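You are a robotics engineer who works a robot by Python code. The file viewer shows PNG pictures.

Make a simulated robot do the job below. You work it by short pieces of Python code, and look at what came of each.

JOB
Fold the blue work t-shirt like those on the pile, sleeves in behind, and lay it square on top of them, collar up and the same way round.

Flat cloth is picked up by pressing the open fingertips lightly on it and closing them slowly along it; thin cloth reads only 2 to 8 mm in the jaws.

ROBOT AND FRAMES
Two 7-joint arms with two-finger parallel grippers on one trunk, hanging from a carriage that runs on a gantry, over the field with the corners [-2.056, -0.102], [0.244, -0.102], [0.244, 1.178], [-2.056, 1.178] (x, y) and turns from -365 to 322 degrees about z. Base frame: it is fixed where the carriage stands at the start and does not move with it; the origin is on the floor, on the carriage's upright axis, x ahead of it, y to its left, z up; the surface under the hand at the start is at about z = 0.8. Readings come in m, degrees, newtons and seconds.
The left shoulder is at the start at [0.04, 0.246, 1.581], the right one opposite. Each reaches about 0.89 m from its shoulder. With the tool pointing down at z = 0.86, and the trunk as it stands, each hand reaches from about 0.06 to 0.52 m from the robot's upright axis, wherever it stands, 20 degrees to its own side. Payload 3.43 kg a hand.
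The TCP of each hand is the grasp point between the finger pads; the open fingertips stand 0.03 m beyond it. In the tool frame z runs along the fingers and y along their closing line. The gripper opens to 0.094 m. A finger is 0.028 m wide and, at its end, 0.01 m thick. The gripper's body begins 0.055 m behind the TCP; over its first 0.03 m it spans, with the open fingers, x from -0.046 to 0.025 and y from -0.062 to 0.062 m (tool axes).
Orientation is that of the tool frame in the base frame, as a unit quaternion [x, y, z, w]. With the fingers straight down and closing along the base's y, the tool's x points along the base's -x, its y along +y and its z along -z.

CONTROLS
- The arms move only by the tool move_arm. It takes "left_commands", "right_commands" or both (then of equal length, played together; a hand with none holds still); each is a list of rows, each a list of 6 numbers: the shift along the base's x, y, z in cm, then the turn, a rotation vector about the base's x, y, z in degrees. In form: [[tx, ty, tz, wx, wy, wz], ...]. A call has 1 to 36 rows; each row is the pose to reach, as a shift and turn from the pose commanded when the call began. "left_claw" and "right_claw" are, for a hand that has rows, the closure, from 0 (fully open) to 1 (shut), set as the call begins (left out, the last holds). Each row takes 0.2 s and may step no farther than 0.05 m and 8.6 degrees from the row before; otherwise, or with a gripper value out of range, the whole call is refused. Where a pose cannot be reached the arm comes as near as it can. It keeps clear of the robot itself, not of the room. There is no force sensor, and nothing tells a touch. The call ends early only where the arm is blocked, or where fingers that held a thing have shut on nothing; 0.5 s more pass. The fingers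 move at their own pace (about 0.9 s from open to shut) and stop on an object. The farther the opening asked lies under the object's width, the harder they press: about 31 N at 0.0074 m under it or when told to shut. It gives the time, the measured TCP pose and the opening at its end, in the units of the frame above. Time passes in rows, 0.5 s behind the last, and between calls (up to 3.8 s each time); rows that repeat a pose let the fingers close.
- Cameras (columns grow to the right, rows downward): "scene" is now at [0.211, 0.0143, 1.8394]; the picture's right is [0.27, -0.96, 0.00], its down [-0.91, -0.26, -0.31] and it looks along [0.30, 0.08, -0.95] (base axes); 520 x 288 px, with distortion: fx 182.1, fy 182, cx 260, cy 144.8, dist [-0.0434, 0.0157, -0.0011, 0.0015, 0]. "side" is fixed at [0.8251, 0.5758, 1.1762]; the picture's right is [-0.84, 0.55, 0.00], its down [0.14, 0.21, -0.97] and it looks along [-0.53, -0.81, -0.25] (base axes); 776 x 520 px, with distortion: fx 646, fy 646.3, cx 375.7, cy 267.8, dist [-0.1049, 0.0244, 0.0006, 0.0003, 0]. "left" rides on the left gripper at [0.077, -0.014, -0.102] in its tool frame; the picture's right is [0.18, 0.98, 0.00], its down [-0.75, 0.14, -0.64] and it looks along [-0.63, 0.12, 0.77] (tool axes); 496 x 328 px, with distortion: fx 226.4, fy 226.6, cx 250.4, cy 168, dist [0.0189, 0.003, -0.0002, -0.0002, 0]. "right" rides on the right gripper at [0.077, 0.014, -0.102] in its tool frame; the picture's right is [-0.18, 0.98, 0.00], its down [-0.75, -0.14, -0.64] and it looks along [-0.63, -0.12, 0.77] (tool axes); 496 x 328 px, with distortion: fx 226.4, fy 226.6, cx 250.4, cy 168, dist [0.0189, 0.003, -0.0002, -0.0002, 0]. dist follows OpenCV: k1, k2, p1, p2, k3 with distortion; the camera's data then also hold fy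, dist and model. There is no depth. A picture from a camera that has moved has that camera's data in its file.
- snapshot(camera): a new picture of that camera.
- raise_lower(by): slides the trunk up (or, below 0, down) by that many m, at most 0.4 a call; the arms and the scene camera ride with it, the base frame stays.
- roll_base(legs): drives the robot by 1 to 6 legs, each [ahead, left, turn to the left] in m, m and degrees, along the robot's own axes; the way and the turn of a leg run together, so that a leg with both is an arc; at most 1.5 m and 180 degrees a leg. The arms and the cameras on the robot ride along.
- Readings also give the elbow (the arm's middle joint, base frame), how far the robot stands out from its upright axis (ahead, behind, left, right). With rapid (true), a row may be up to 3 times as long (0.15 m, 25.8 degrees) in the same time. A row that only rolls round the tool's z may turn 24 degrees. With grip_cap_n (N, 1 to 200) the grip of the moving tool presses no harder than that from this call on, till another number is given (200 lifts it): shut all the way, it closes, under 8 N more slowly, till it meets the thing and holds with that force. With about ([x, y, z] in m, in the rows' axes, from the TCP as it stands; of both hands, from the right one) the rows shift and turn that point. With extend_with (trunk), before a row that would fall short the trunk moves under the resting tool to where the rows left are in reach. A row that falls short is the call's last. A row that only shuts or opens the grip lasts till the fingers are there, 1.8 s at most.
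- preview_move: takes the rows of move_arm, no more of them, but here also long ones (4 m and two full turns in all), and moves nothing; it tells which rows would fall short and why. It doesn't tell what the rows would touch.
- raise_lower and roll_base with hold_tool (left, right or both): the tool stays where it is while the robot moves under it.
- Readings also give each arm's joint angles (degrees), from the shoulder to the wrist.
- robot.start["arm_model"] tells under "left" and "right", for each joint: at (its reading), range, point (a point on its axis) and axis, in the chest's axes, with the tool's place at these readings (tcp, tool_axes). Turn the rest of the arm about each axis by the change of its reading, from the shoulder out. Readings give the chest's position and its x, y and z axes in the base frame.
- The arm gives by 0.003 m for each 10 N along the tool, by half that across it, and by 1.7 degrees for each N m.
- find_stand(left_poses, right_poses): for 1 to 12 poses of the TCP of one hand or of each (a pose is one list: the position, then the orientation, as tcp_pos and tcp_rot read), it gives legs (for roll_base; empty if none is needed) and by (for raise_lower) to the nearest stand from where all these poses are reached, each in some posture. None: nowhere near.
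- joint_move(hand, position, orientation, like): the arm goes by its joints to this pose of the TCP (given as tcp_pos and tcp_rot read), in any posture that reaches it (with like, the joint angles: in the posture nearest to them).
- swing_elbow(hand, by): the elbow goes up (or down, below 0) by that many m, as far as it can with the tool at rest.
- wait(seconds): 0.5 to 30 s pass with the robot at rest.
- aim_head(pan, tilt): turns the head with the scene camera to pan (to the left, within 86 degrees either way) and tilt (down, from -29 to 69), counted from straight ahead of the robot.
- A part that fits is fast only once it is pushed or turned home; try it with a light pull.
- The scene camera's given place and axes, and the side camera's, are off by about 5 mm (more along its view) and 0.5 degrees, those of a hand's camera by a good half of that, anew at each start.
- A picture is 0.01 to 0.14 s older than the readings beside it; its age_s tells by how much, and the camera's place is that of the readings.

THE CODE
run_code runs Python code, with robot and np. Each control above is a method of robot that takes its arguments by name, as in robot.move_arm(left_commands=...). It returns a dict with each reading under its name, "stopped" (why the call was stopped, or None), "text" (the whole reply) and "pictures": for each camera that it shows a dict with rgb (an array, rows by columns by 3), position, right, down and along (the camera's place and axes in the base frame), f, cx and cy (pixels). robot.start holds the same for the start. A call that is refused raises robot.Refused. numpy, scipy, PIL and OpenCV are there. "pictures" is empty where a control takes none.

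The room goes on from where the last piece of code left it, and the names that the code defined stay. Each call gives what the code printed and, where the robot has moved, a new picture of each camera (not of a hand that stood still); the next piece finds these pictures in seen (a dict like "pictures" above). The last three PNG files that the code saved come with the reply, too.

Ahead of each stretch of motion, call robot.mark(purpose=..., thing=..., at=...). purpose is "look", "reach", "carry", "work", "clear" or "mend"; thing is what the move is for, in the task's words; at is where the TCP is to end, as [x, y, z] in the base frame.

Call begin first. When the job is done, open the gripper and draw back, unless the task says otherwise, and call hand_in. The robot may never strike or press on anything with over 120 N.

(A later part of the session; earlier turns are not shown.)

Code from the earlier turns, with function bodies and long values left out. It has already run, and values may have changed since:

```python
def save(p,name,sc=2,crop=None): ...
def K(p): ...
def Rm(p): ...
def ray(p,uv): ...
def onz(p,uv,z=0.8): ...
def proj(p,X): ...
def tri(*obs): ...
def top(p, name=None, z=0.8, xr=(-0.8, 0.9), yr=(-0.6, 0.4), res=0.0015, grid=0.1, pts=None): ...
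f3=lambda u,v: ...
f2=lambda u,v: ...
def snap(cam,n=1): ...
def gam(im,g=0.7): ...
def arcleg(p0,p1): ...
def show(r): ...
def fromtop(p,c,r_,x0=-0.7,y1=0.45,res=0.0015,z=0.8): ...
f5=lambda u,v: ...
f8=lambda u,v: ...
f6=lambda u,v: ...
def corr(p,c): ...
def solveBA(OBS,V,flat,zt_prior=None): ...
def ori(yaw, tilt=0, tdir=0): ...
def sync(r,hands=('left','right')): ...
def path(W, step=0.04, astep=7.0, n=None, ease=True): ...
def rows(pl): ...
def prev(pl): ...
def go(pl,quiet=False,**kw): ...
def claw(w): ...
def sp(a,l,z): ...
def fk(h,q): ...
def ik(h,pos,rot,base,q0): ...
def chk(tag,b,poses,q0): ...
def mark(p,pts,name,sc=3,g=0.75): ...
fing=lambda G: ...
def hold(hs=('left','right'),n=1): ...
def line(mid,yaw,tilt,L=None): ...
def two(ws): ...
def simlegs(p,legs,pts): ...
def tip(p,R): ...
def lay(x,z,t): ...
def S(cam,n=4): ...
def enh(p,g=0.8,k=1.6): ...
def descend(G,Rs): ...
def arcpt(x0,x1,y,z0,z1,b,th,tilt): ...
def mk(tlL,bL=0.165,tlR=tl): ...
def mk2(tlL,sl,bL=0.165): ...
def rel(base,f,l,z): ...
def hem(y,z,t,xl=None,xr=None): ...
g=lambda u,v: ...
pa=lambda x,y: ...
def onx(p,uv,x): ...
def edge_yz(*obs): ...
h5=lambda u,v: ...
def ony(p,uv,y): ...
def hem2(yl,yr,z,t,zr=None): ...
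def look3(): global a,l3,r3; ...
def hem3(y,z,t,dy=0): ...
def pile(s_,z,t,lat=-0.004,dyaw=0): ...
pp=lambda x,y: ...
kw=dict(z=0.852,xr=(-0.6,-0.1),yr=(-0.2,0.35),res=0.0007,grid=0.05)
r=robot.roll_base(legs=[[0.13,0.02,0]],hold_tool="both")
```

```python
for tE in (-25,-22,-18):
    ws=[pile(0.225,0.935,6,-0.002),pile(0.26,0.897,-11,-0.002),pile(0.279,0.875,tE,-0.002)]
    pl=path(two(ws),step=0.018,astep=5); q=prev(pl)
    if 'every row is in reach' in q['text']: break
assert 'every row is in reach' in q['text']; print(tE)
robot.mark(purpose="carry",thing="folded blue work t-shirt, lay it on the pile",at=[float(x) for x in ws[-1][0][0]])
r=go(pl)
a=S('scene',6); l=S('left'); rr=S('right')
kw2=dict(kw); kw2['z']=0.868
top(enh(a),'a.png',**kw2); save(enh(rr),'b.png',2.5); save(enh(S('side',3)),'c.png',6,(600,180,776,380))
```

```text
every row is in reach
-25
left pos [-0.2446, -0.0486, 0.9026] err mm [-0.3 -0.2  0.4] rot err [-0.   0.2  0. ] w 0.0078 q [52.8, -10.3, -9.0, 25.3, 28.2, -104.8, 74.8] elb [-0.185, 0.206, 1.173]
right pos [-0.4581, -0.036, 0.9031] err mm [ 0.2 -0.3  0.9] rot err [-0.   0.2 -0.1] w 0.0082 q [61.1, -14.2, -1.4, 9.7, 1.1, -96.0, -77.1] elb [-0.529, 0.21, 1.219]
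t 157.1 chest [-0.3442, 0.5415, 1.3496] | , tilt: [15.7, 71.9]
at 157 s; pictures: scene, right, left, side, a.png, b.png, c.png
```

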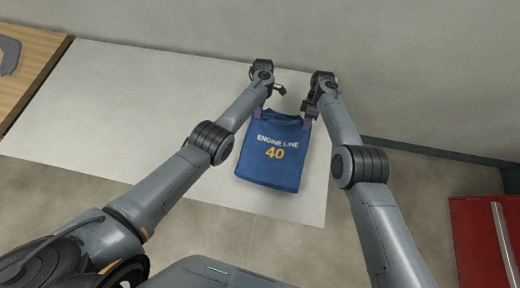

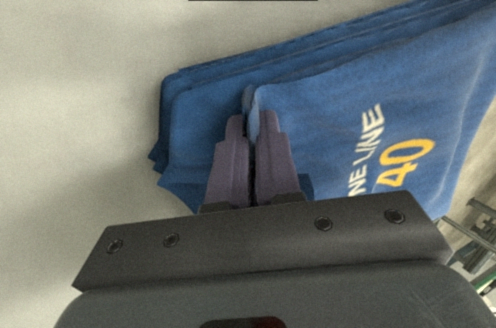

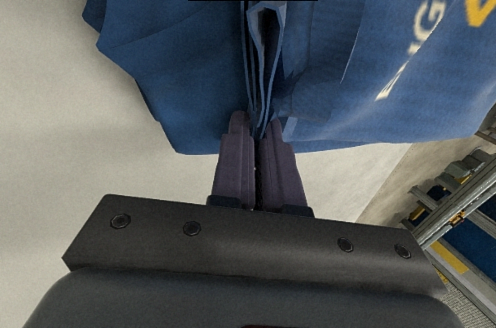

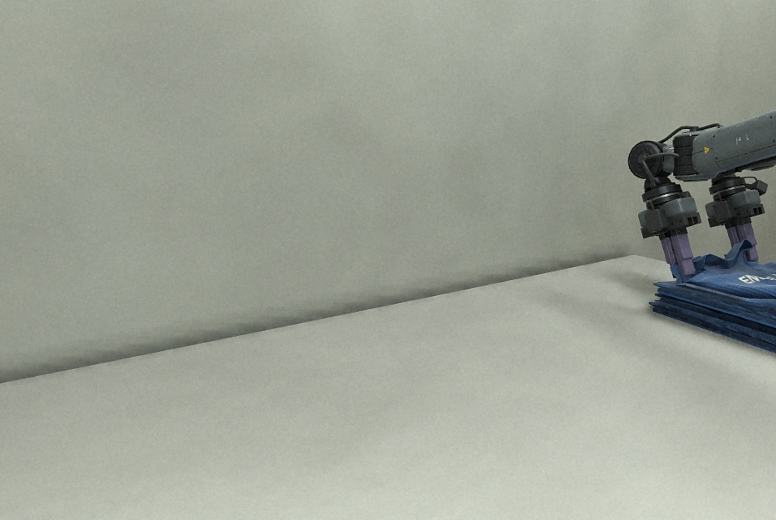

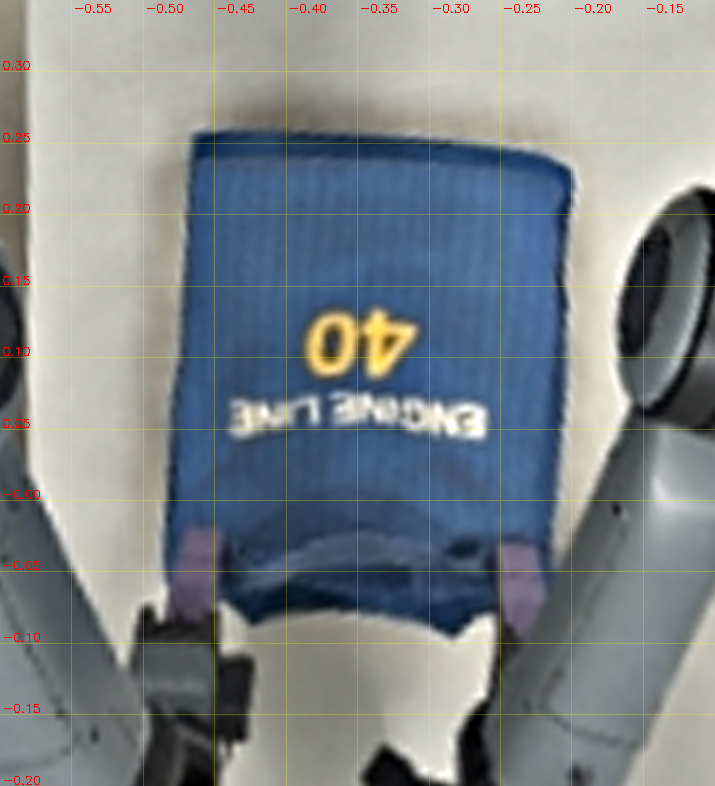

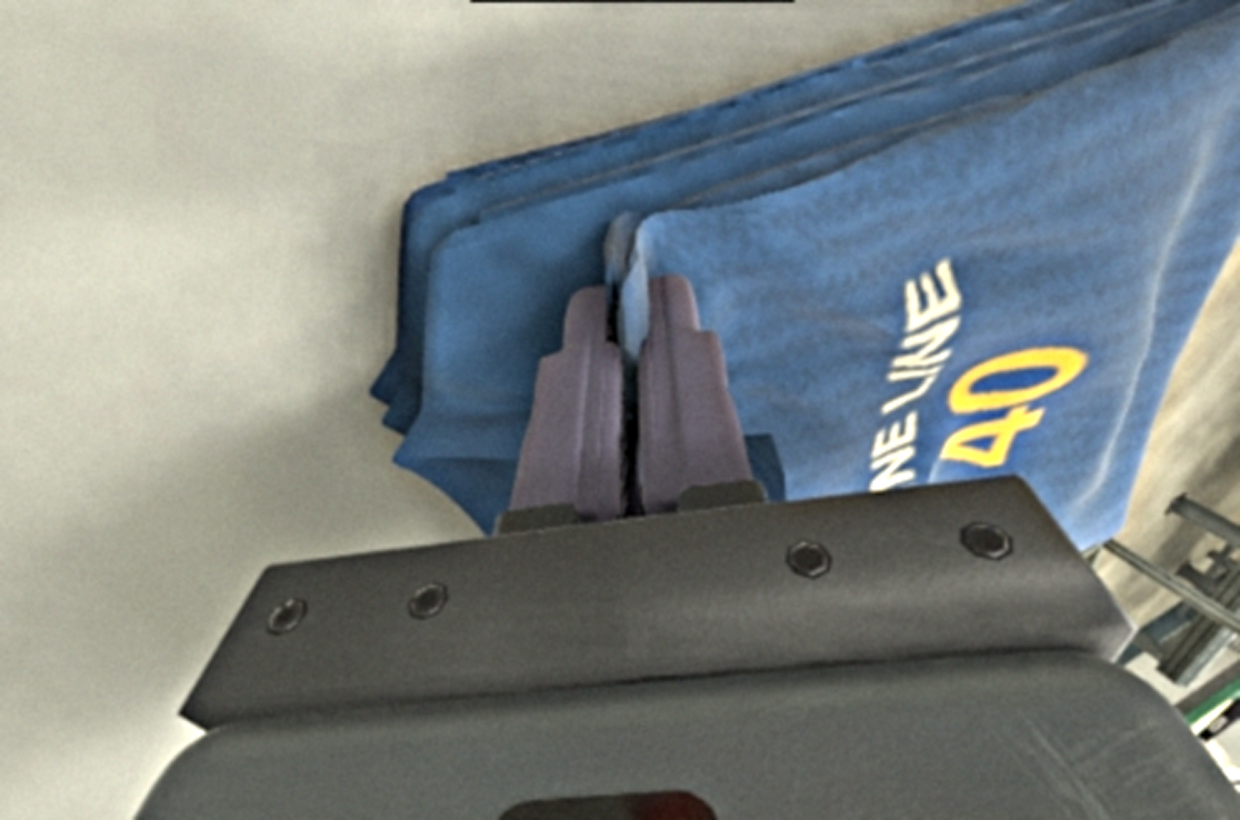

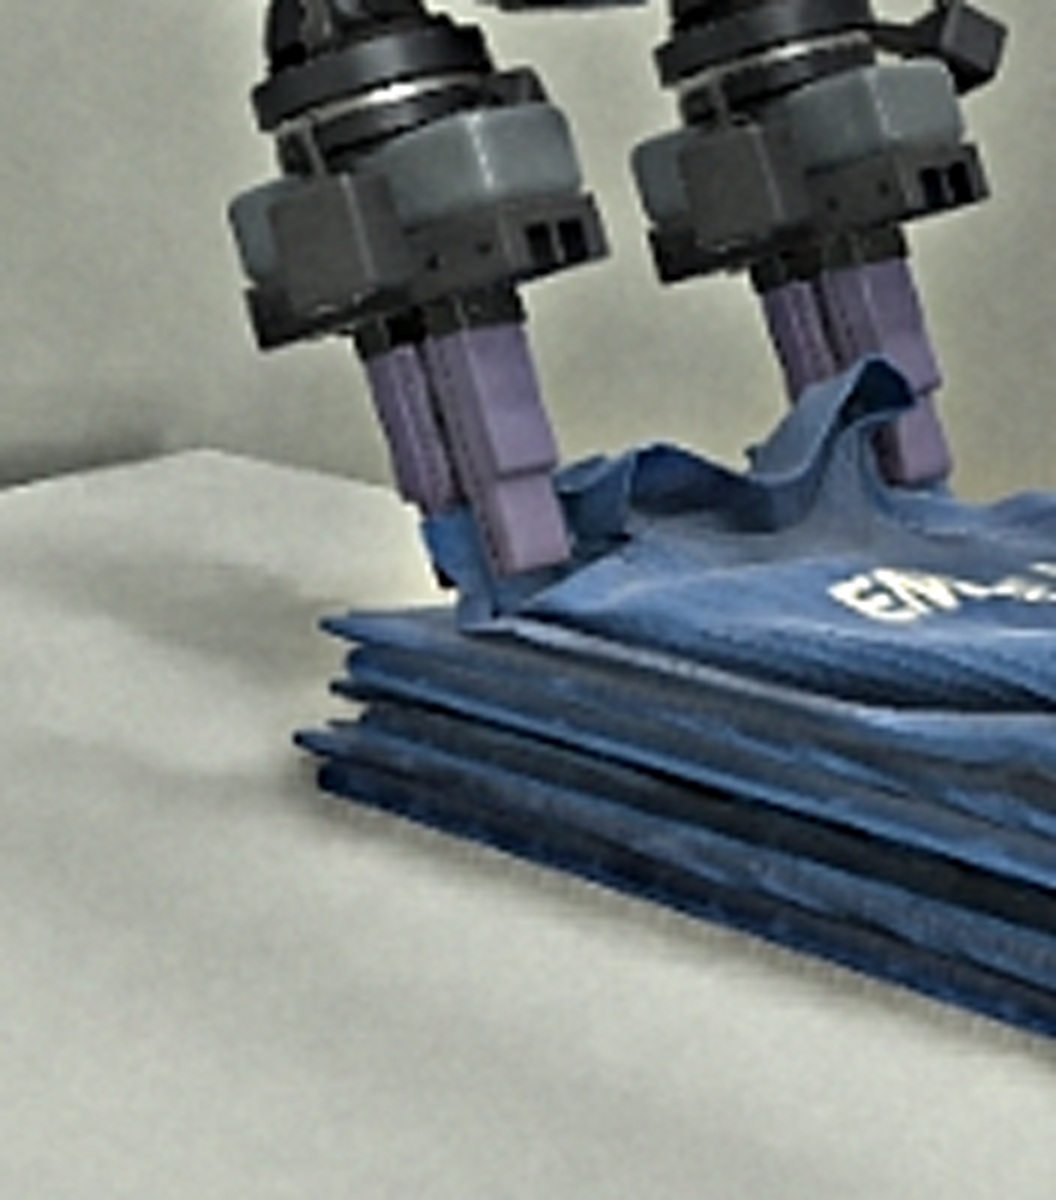

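```python
r=robot.roll_base(legs=[[0.013,0,0]]); sync(r); print(r['left_tcp_pos'],r['right_tcp_pos'],r['stopped'])
robot.mark(purpose="clear",thing="folded blue work t-shirt on the pile",at=[-0.25,-0.125,0.903])
r=go(hold(),left_claw=claw(0.026),right_claw=claw(0.026))
r=robot.roll_base(legs=[[0.065,0,0]]); sync(r); print(r['left_tcp_pos'],r['right_tcp_pos'],r['stopped'],r['stands out'],r['chest position'])
def look4():
    global a,l,rr
    a=S('scene',6); l=S('left'); rr=S('right')
    top(enh(a),'a.png',**kw2); save(enh(l),'b.png',2.5); save(enh(S('side',3)),'c.png',6,(600,180,776,380))
look4()
```

```text
[-0.2453, -0.0614, 0.9025] [-0.4591, -0.0488, 0.903] None
left pos [-0.2453, -0.0617, 0.9026] err mm [ 0.  -0.3  0.1] rot err [0. 0. 0.] w 0.0257 q [52.8, -10.2, -8.9, 25.4, 28.2, -104.7, 74.8] elb [-0.186, 0.194, 1.173]
right pos [-0.4591, -0.049, 0.903] err mm [ 0.  -0.2  0. ] rot err [0. 0. 0.] w 0.0261 q [61.0, -14.2, -1.3, 10.0, 1.1, -96.0, -77.0] elb [-0.53, 0.198, 1.218]
t 159.2 chest [-0.3451, 0.5289, 1.3496] | , tilt: [15.7, 71.9]
[-0.2495, -0.1247, 0.9024] [-0.4633, -0.1121, 0.9027] None [0.72, 0.09, 0.31, 0.32] [-0.3493, 0.4653, 1.3496]
at 164 s; pictures: scene, right, left, side, a.png, b.png, c.png
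```

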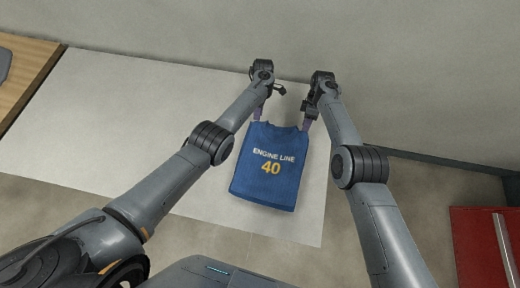

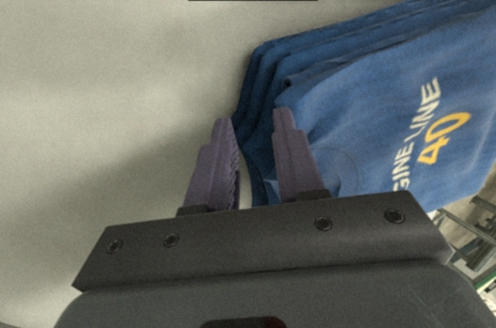

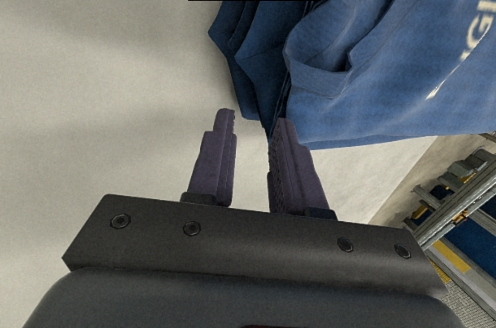

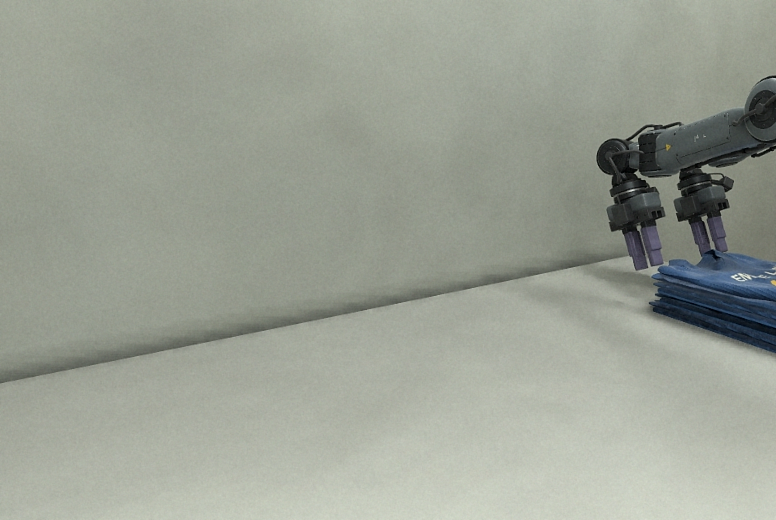

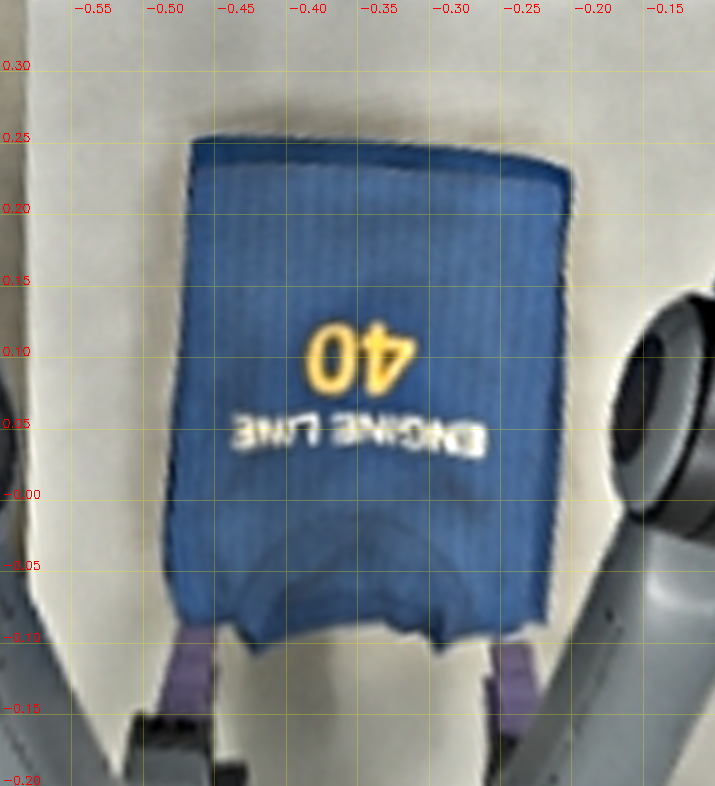

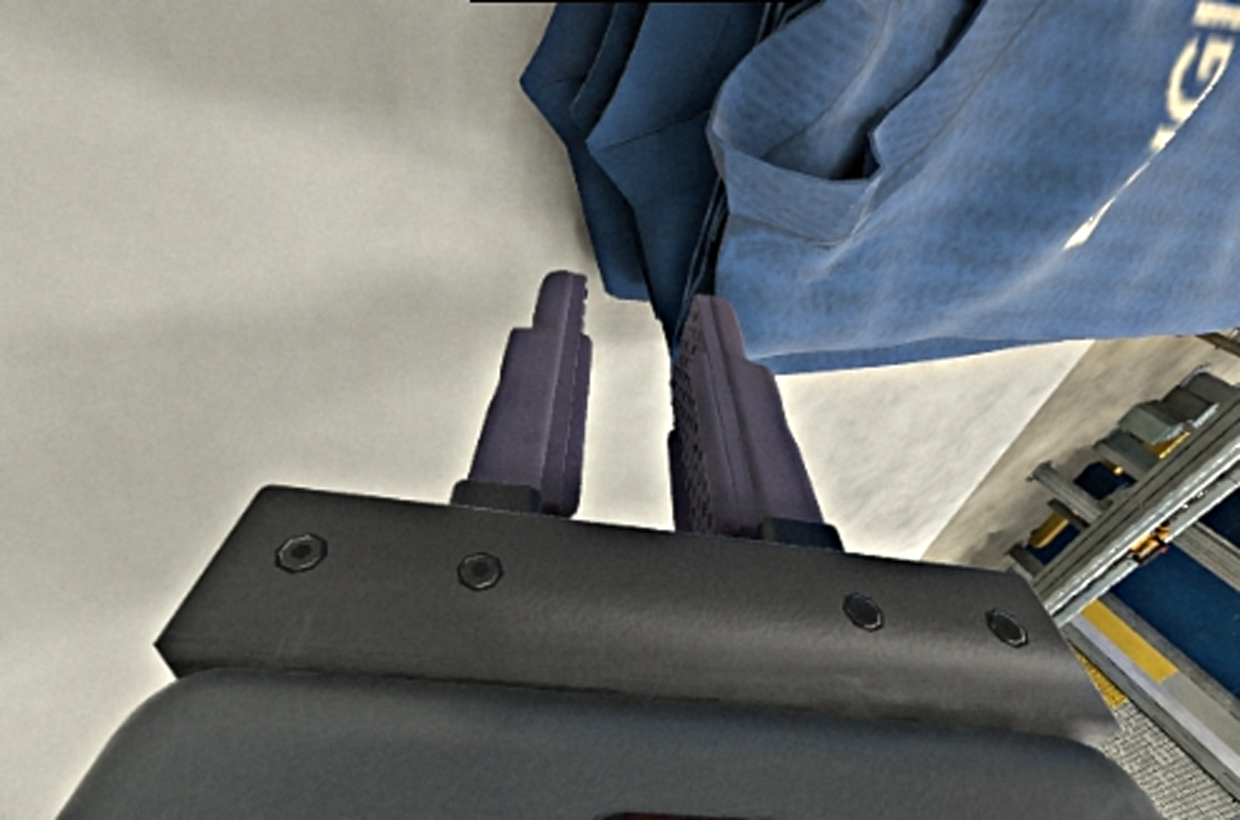

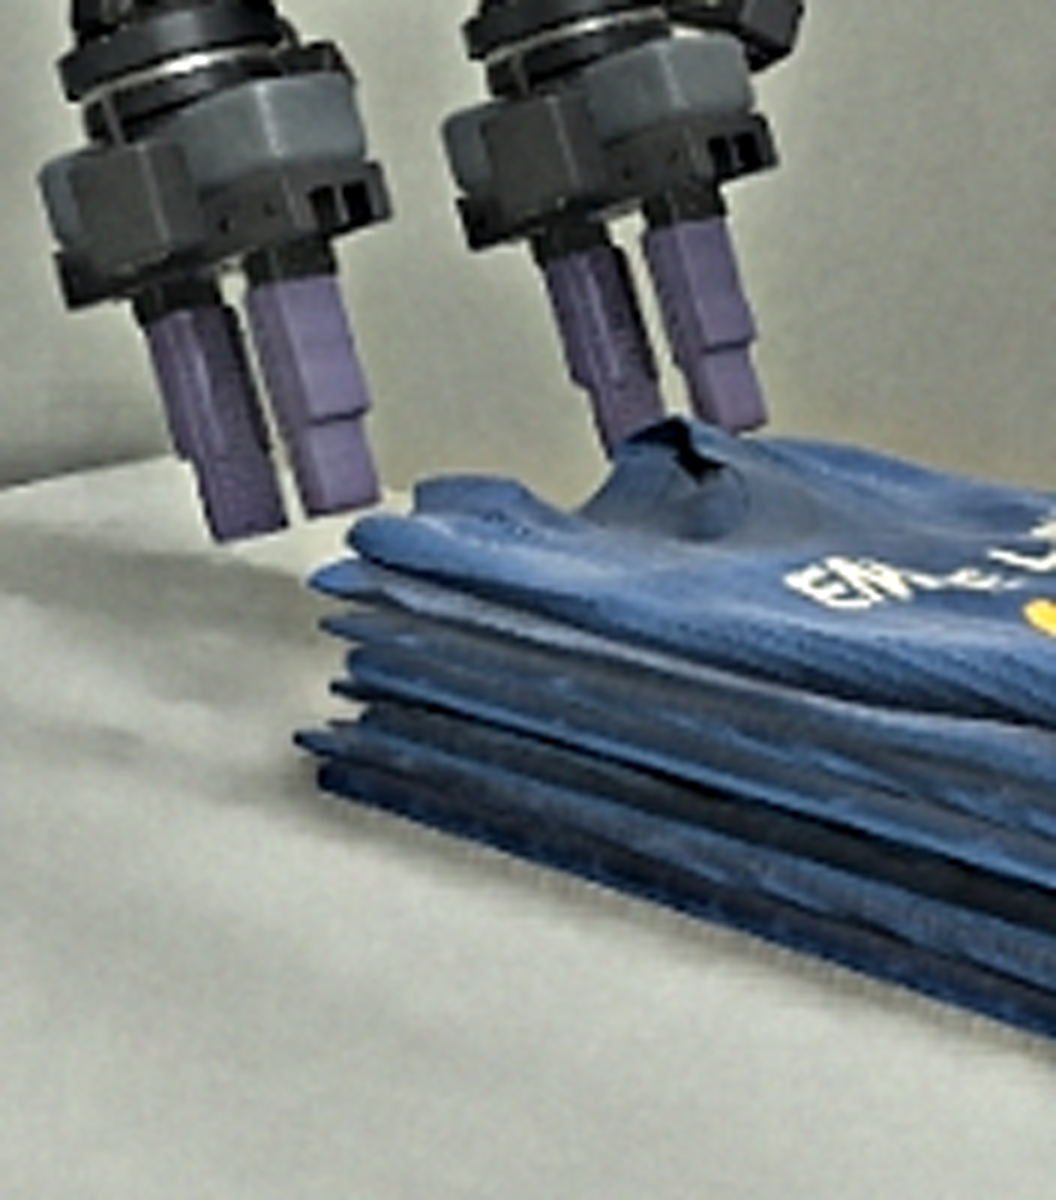

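```python
b=S('side',4); a=S('scene',10)
s6=lambda u,v:((u+.5)/6-.5+600,(v+.5)/6-.5+180)
pb=lambda x,y:tuple(proj(a,[x,y,0.868])[0])
print('neck -x',tri((b,s6(678,418)),(a,pb(-0.421,-0.106))))
print('neck +x curl',tri((b,s6(470,478)),(l,g(712,125))),tri((b,s6(420,485)),(l,g(715,160))))
print('tip +x',tri((b,s6(500,515)),(l,g(868,182))))
print('sh +x',tri((b,s6(350,530)),(a,pb(-0.222,-0.085))))
print('E',tri((b,s6(790,580)),(l,g(1068,247))))
save(enh(a),'a.png',10,(215,105,325,220)); save(gam(l['rgb'],0.7),'b.png',6,(220,0,420,160)); save(gam(rr['rgb'],0.7),'c.png',6,(220,40,420,210))
```

```text
neck -x (array([-0.419 , -0.09  ,  0.8955]), [0.0025, 0.0025])
neck +x curl (array([-0.3049, -0.0999,  0.8849]), [0.006, 0.006]) (array([-0.2954, -0.1041,  0.8849]), [0.0007, 0.0007])
tip +x (array([-0.2888, -0.0666,  0.8866]), [0.0059, 0.0059])
sh +x (array([-0.2235, -0.0803,  0.8838]), [0.0025, 0.0025])
E (array([-0.2682,  0.0346,  0.8901]), [0.0018, 0.0018])
at 164 s; pictures: a.png, b.png, c.png
```

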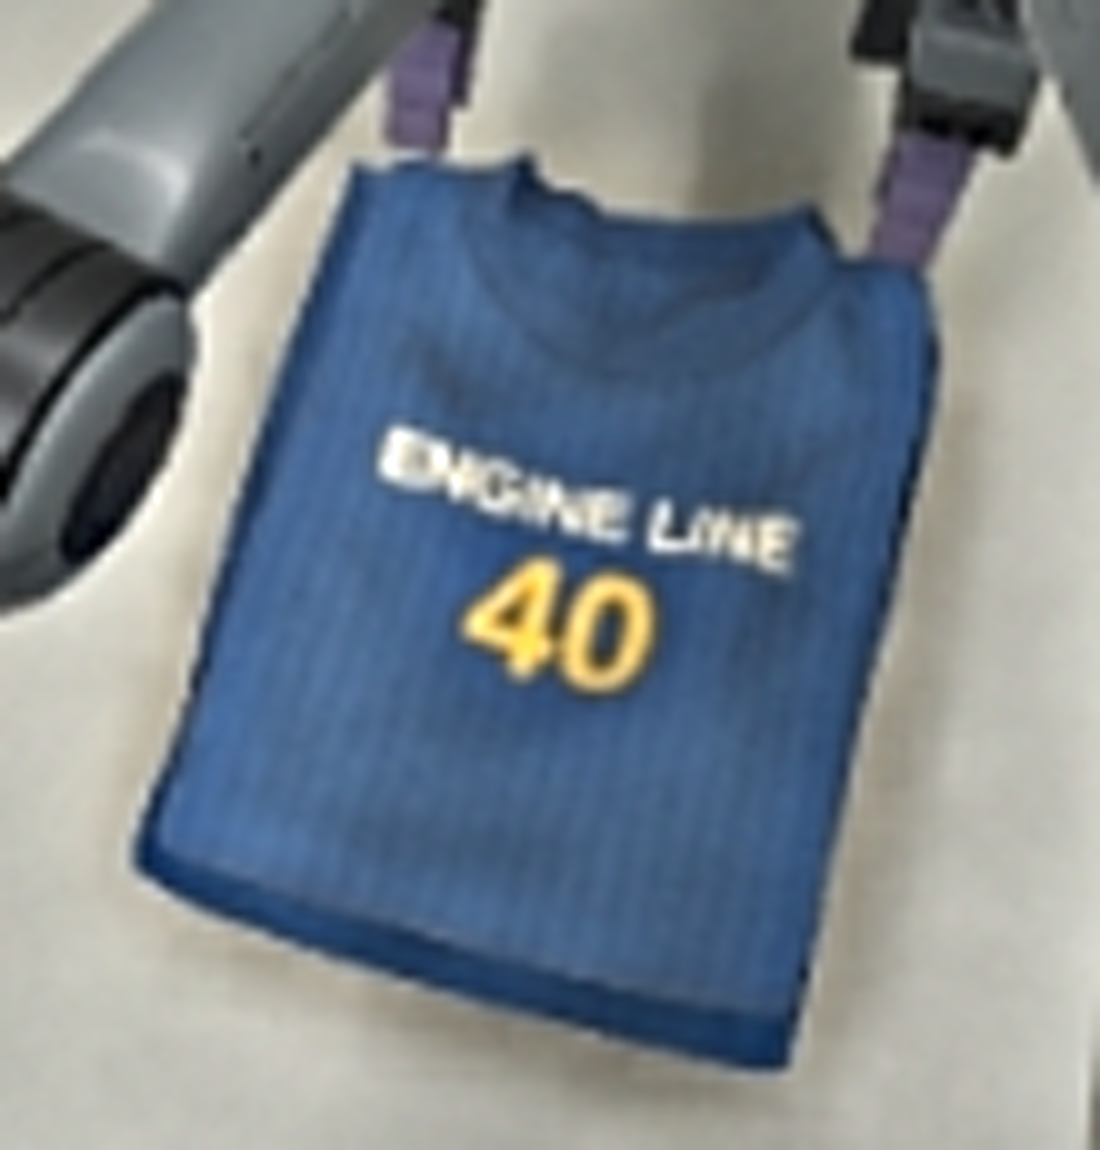

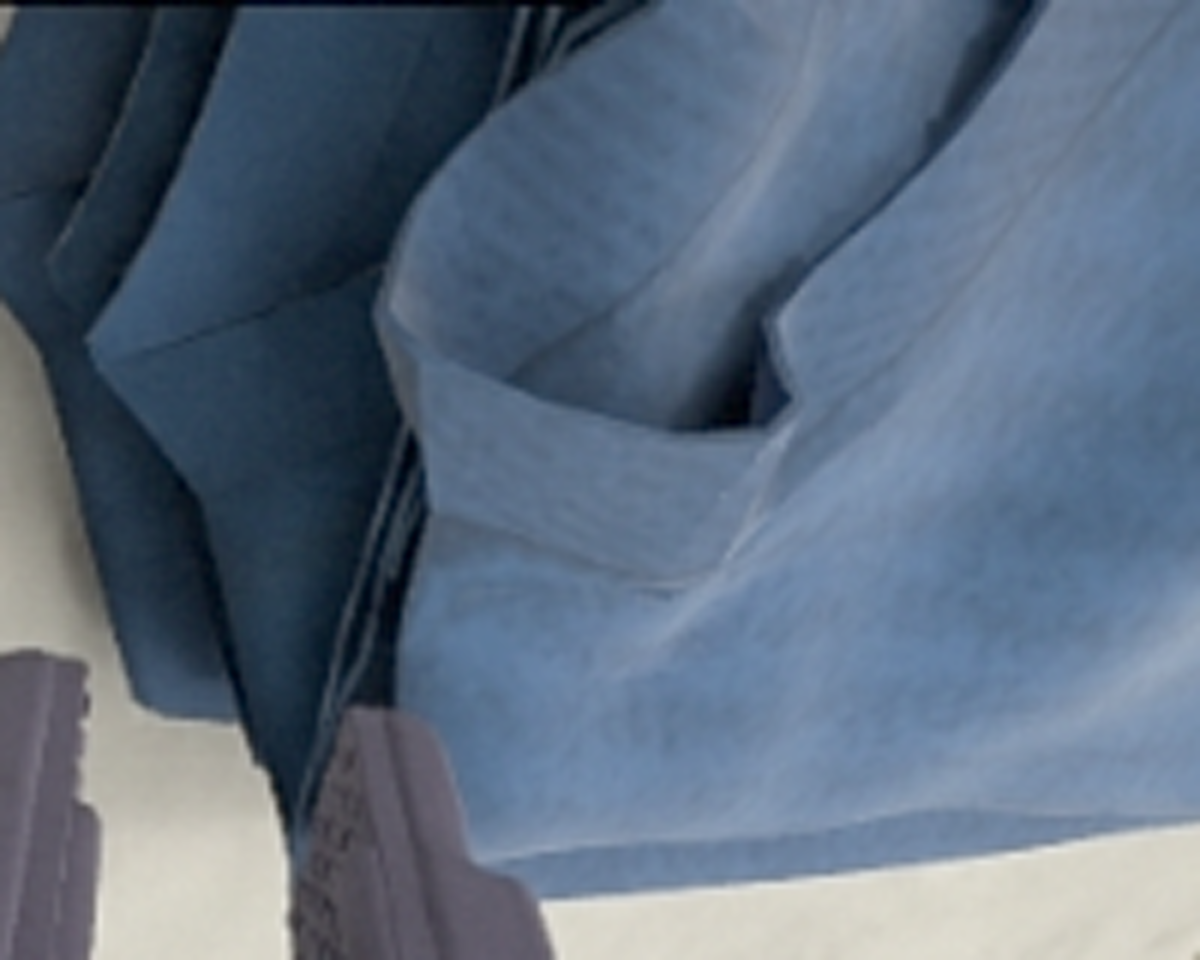

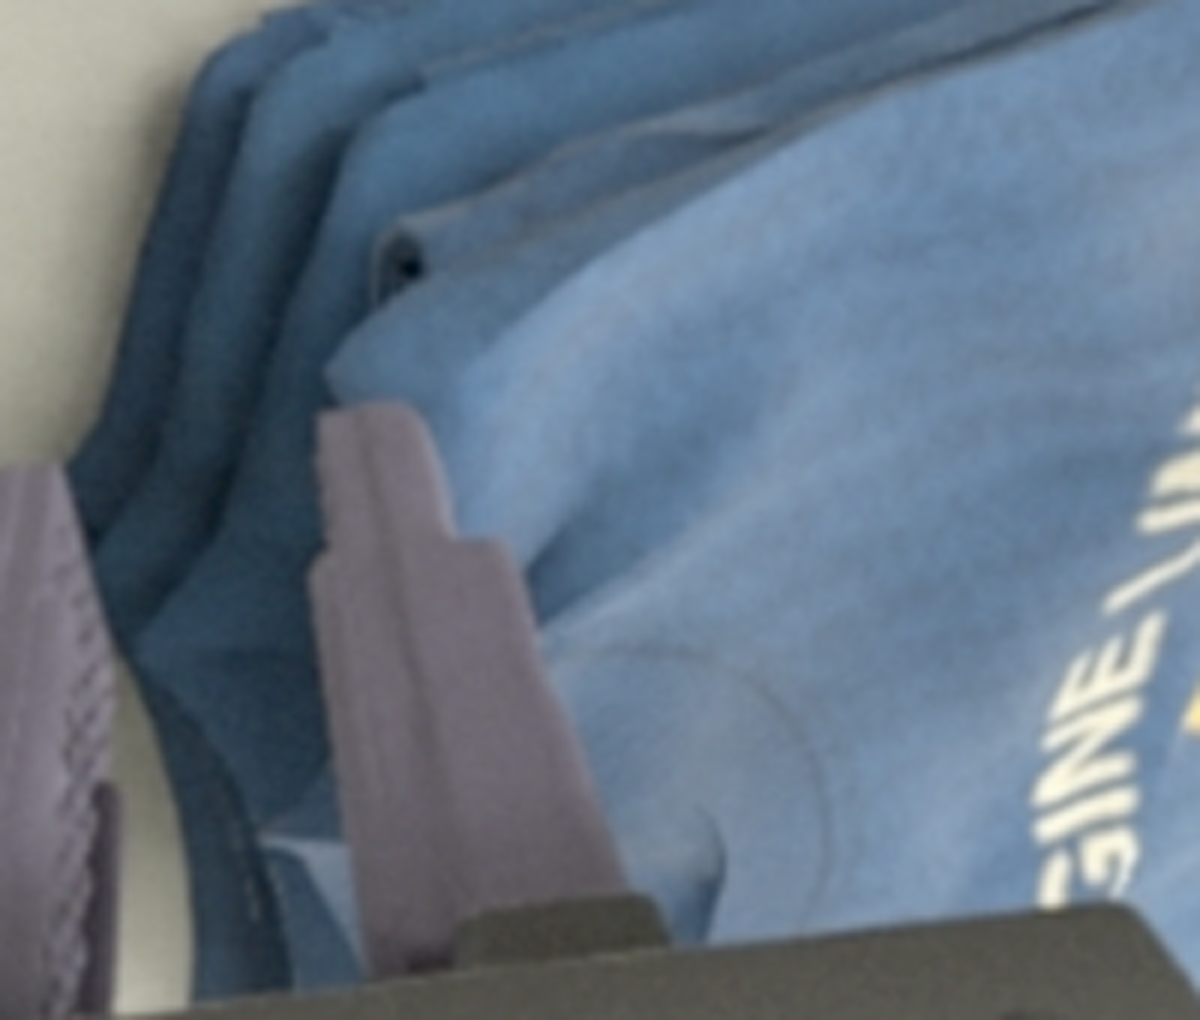

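```python
robot.mark(purpose="clear",thing="folded blue work t-shirt on the pile",at=[-0.1,0.02,1.13])
r=robot.raise_lower(by=0.2); sync(r)
p0=r['robot x, y, heading']
W={'left':[(rel(p0,0.44,0.26,1.13),ori(90+p0[2]))],'right':[(rel(p0,0.44,-0.26,1.13),ori(90+p0[2]))]}
pl=path(W,step=0.035); q=prev(pl); assert 'every row is in reach' in q['text']
r=go(pl,left_claw=0,right_claw=0)
a=S('scene',8); b=S('side',4)
kw3=dict(kw); kw3['z']=0.875
pile_pts=[(-0.489,-0.068),(-0.214,-0.087),(-0.467,0.255),(-0.197,0.242),(-0.428,-0.107),(-0.282,-0.115)]
top(enh(a),'a.png',pts=pile_pts,**kw3); save(enh(b),'c.png',6,(600,180,776,380))
```

```text
left hand would fall short: row 4, 5 (row 4: joint 6 at its end (1 is at the shoulder); short by 0.027 m and 3.0 degrees; another posture of the arm reaches the last pose; with extend_with the robot looks for a place from which the rows are in reach)
right hand would fall short: row 4 (row 4: joint 6 at its end (1 is at the shoulder); short by 0.011 m and 1.0 degrees; another posture of the arm reaches the last pose; with extend_with the robot looks for a place from which the rows are in reach)
Traceback (most recent call last):
  File "code60", line 6, in <module>
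    pl=path(W,step=0.035); q=prev(pl); assert 'every row is in reach' in q['text']
                                              ^^^^^^^^^^^^^^^^^^^^^^^^^^^^^^^^^^^^
AssertionError
at 167 s; pictures: scene, right, left, side
```

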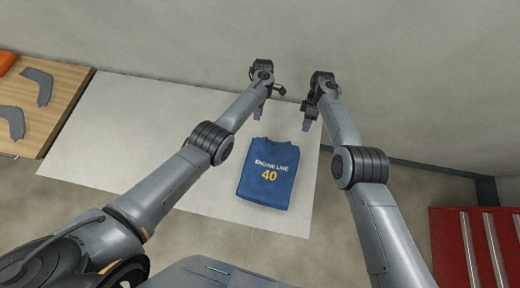

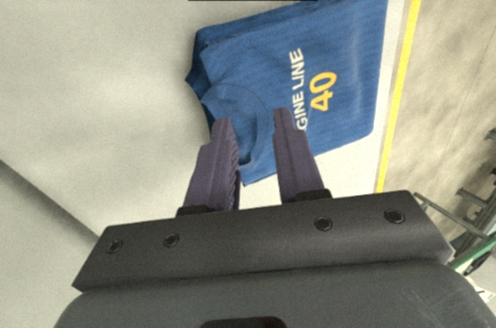

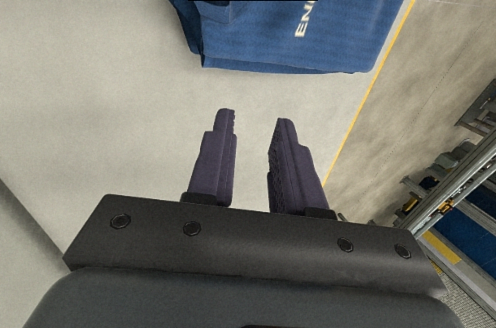

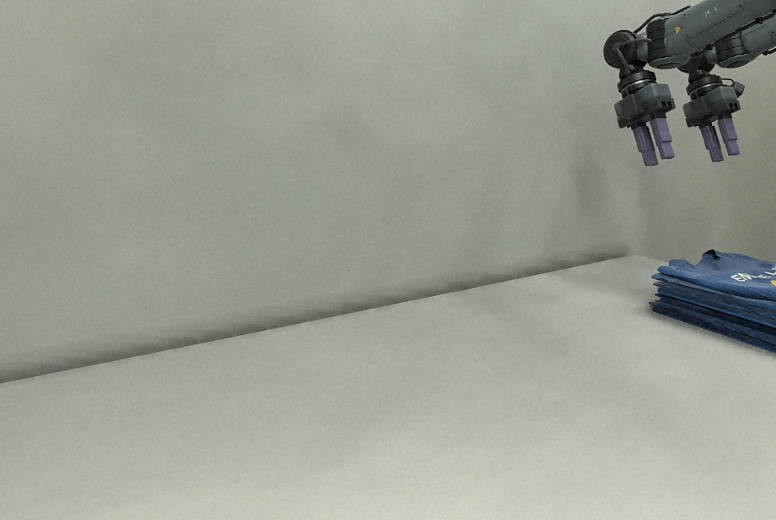

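```python
W={'left':[(rel(p0,0.585,0.16,1.10),ori(90+p0[2],3,p0[2]+180)),(rel(p0,0.45,0.26,1.11),ori(90+p0[2],10,p0[2]))],
   'right':[(rel(p0,0.585,-0.13,1.10),ori(90+p0[2],3,p0[2]+180)),(rel(p0,0.45,-0.26,1.11),ori(90+p0[2],10,p0[2]))]}
pl=path(W,step=0.035); q=prev(pl); assert 'every row is in reach' in q['text']
r=go(pl,left_claw=0,right_claw=0)
a=S('scene',8); b=S('side',4)
kw3=dict(kw); kw3['z']=0.878
pile_pts=[(-0.489,-0.068),(-0.214,-0.087),(-0.467,0.255),(-0.197,0.242),(-0.428,-0.107),(-0.282,-0.115)]
top(enh(a),'a.png',pts=pile_pts,**kw3); save(enh(b),'c.png',6,(600,200,776,380)); save(enh(S('right')),'b.png',2.5)
```

```text
every row is in reach
left pos [-0.119, -0.0008, 1.1117] err mm [ 0.2 -0.5  1.7] rot err [ 0.   0.  -0.1] w 0.094 q [2.8, 10.6, -14.6, 107.5, 47.3, -101.5, 59.1] elb [-0.055, 0.359, 1.217]
right pos [-0.6381, 0.0344, 1.1111] err mm [-0.   0.3  1.1] rot err [-0.2  0.2 -0.1] w 0.094 q [1.1, -7.8, 14.1, 109.0, -33.6, -99.9, -72.0] elb [-0.562, 0.402, 1.214]
t 169.7 chest [-0.3493, 0.4649, 1.55] | , tilt: [15.7, 71.9]
at 170 s; pictures: scene, right, left, side, a.png, c.png, b.png
```

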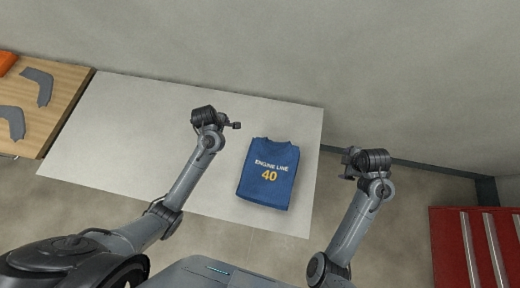

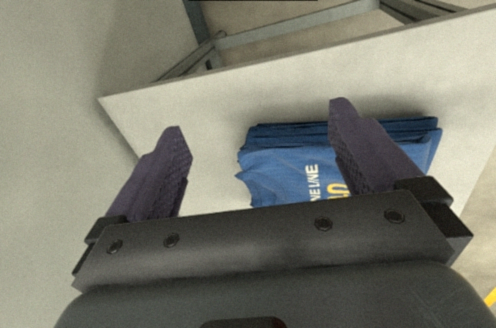

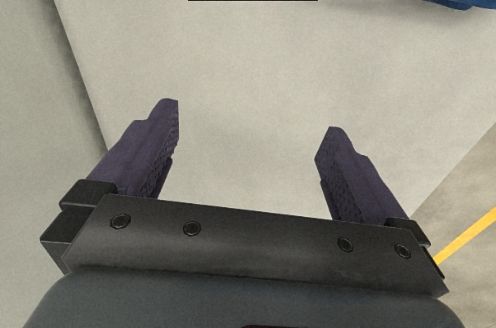

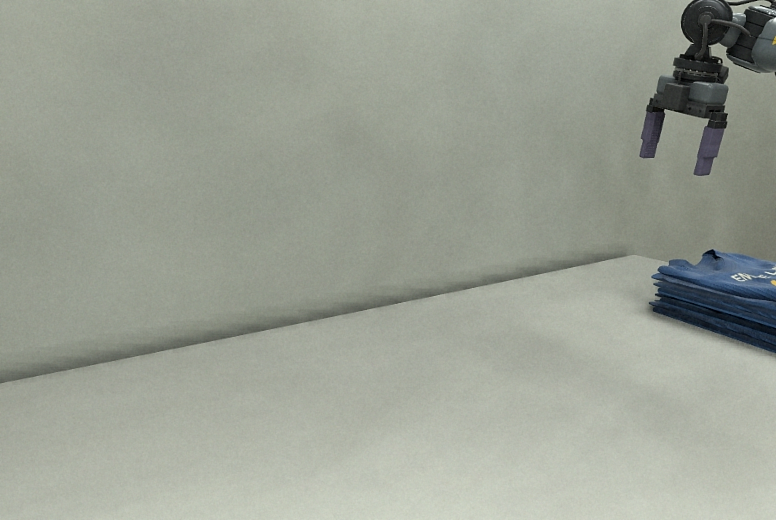

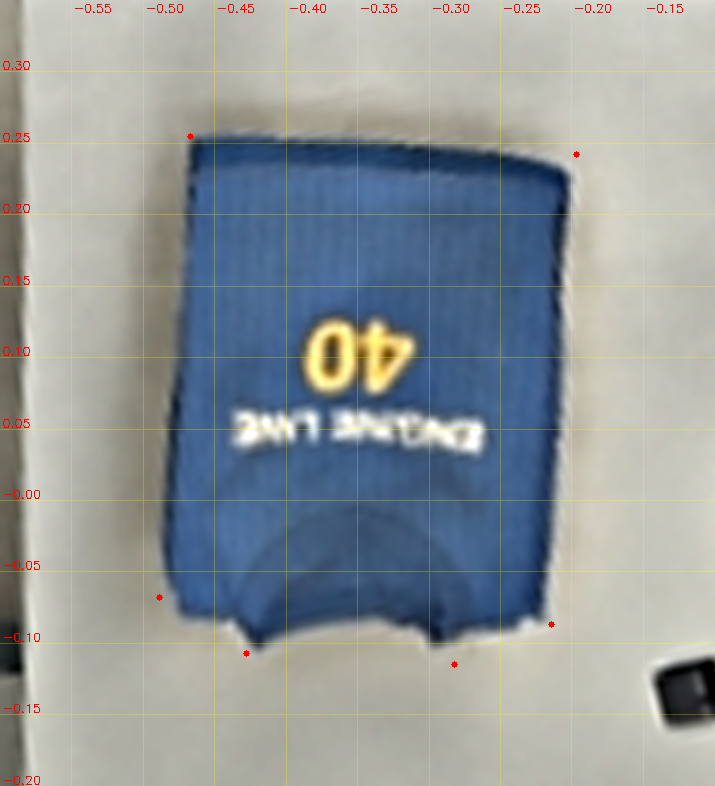

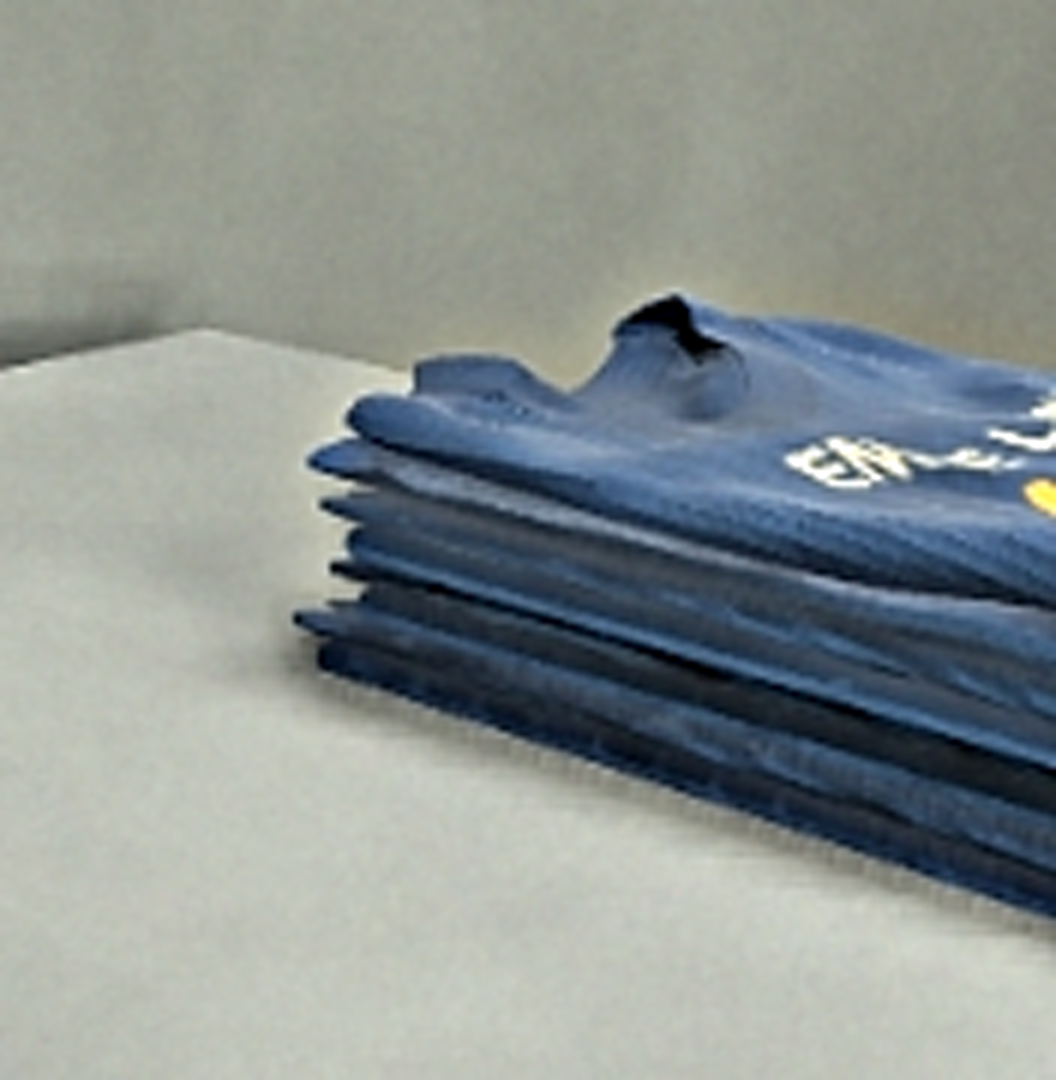

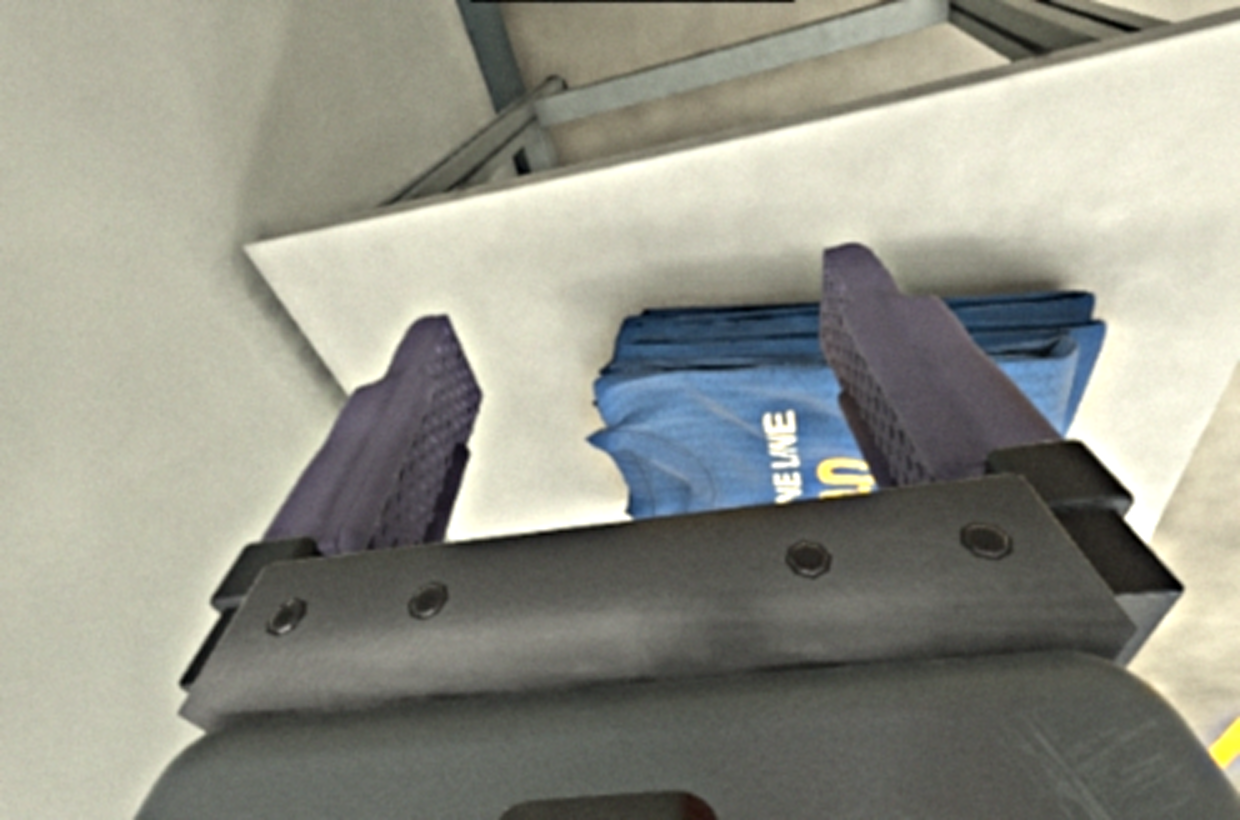

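Request:
hand_in()

```text
Handed in.
```

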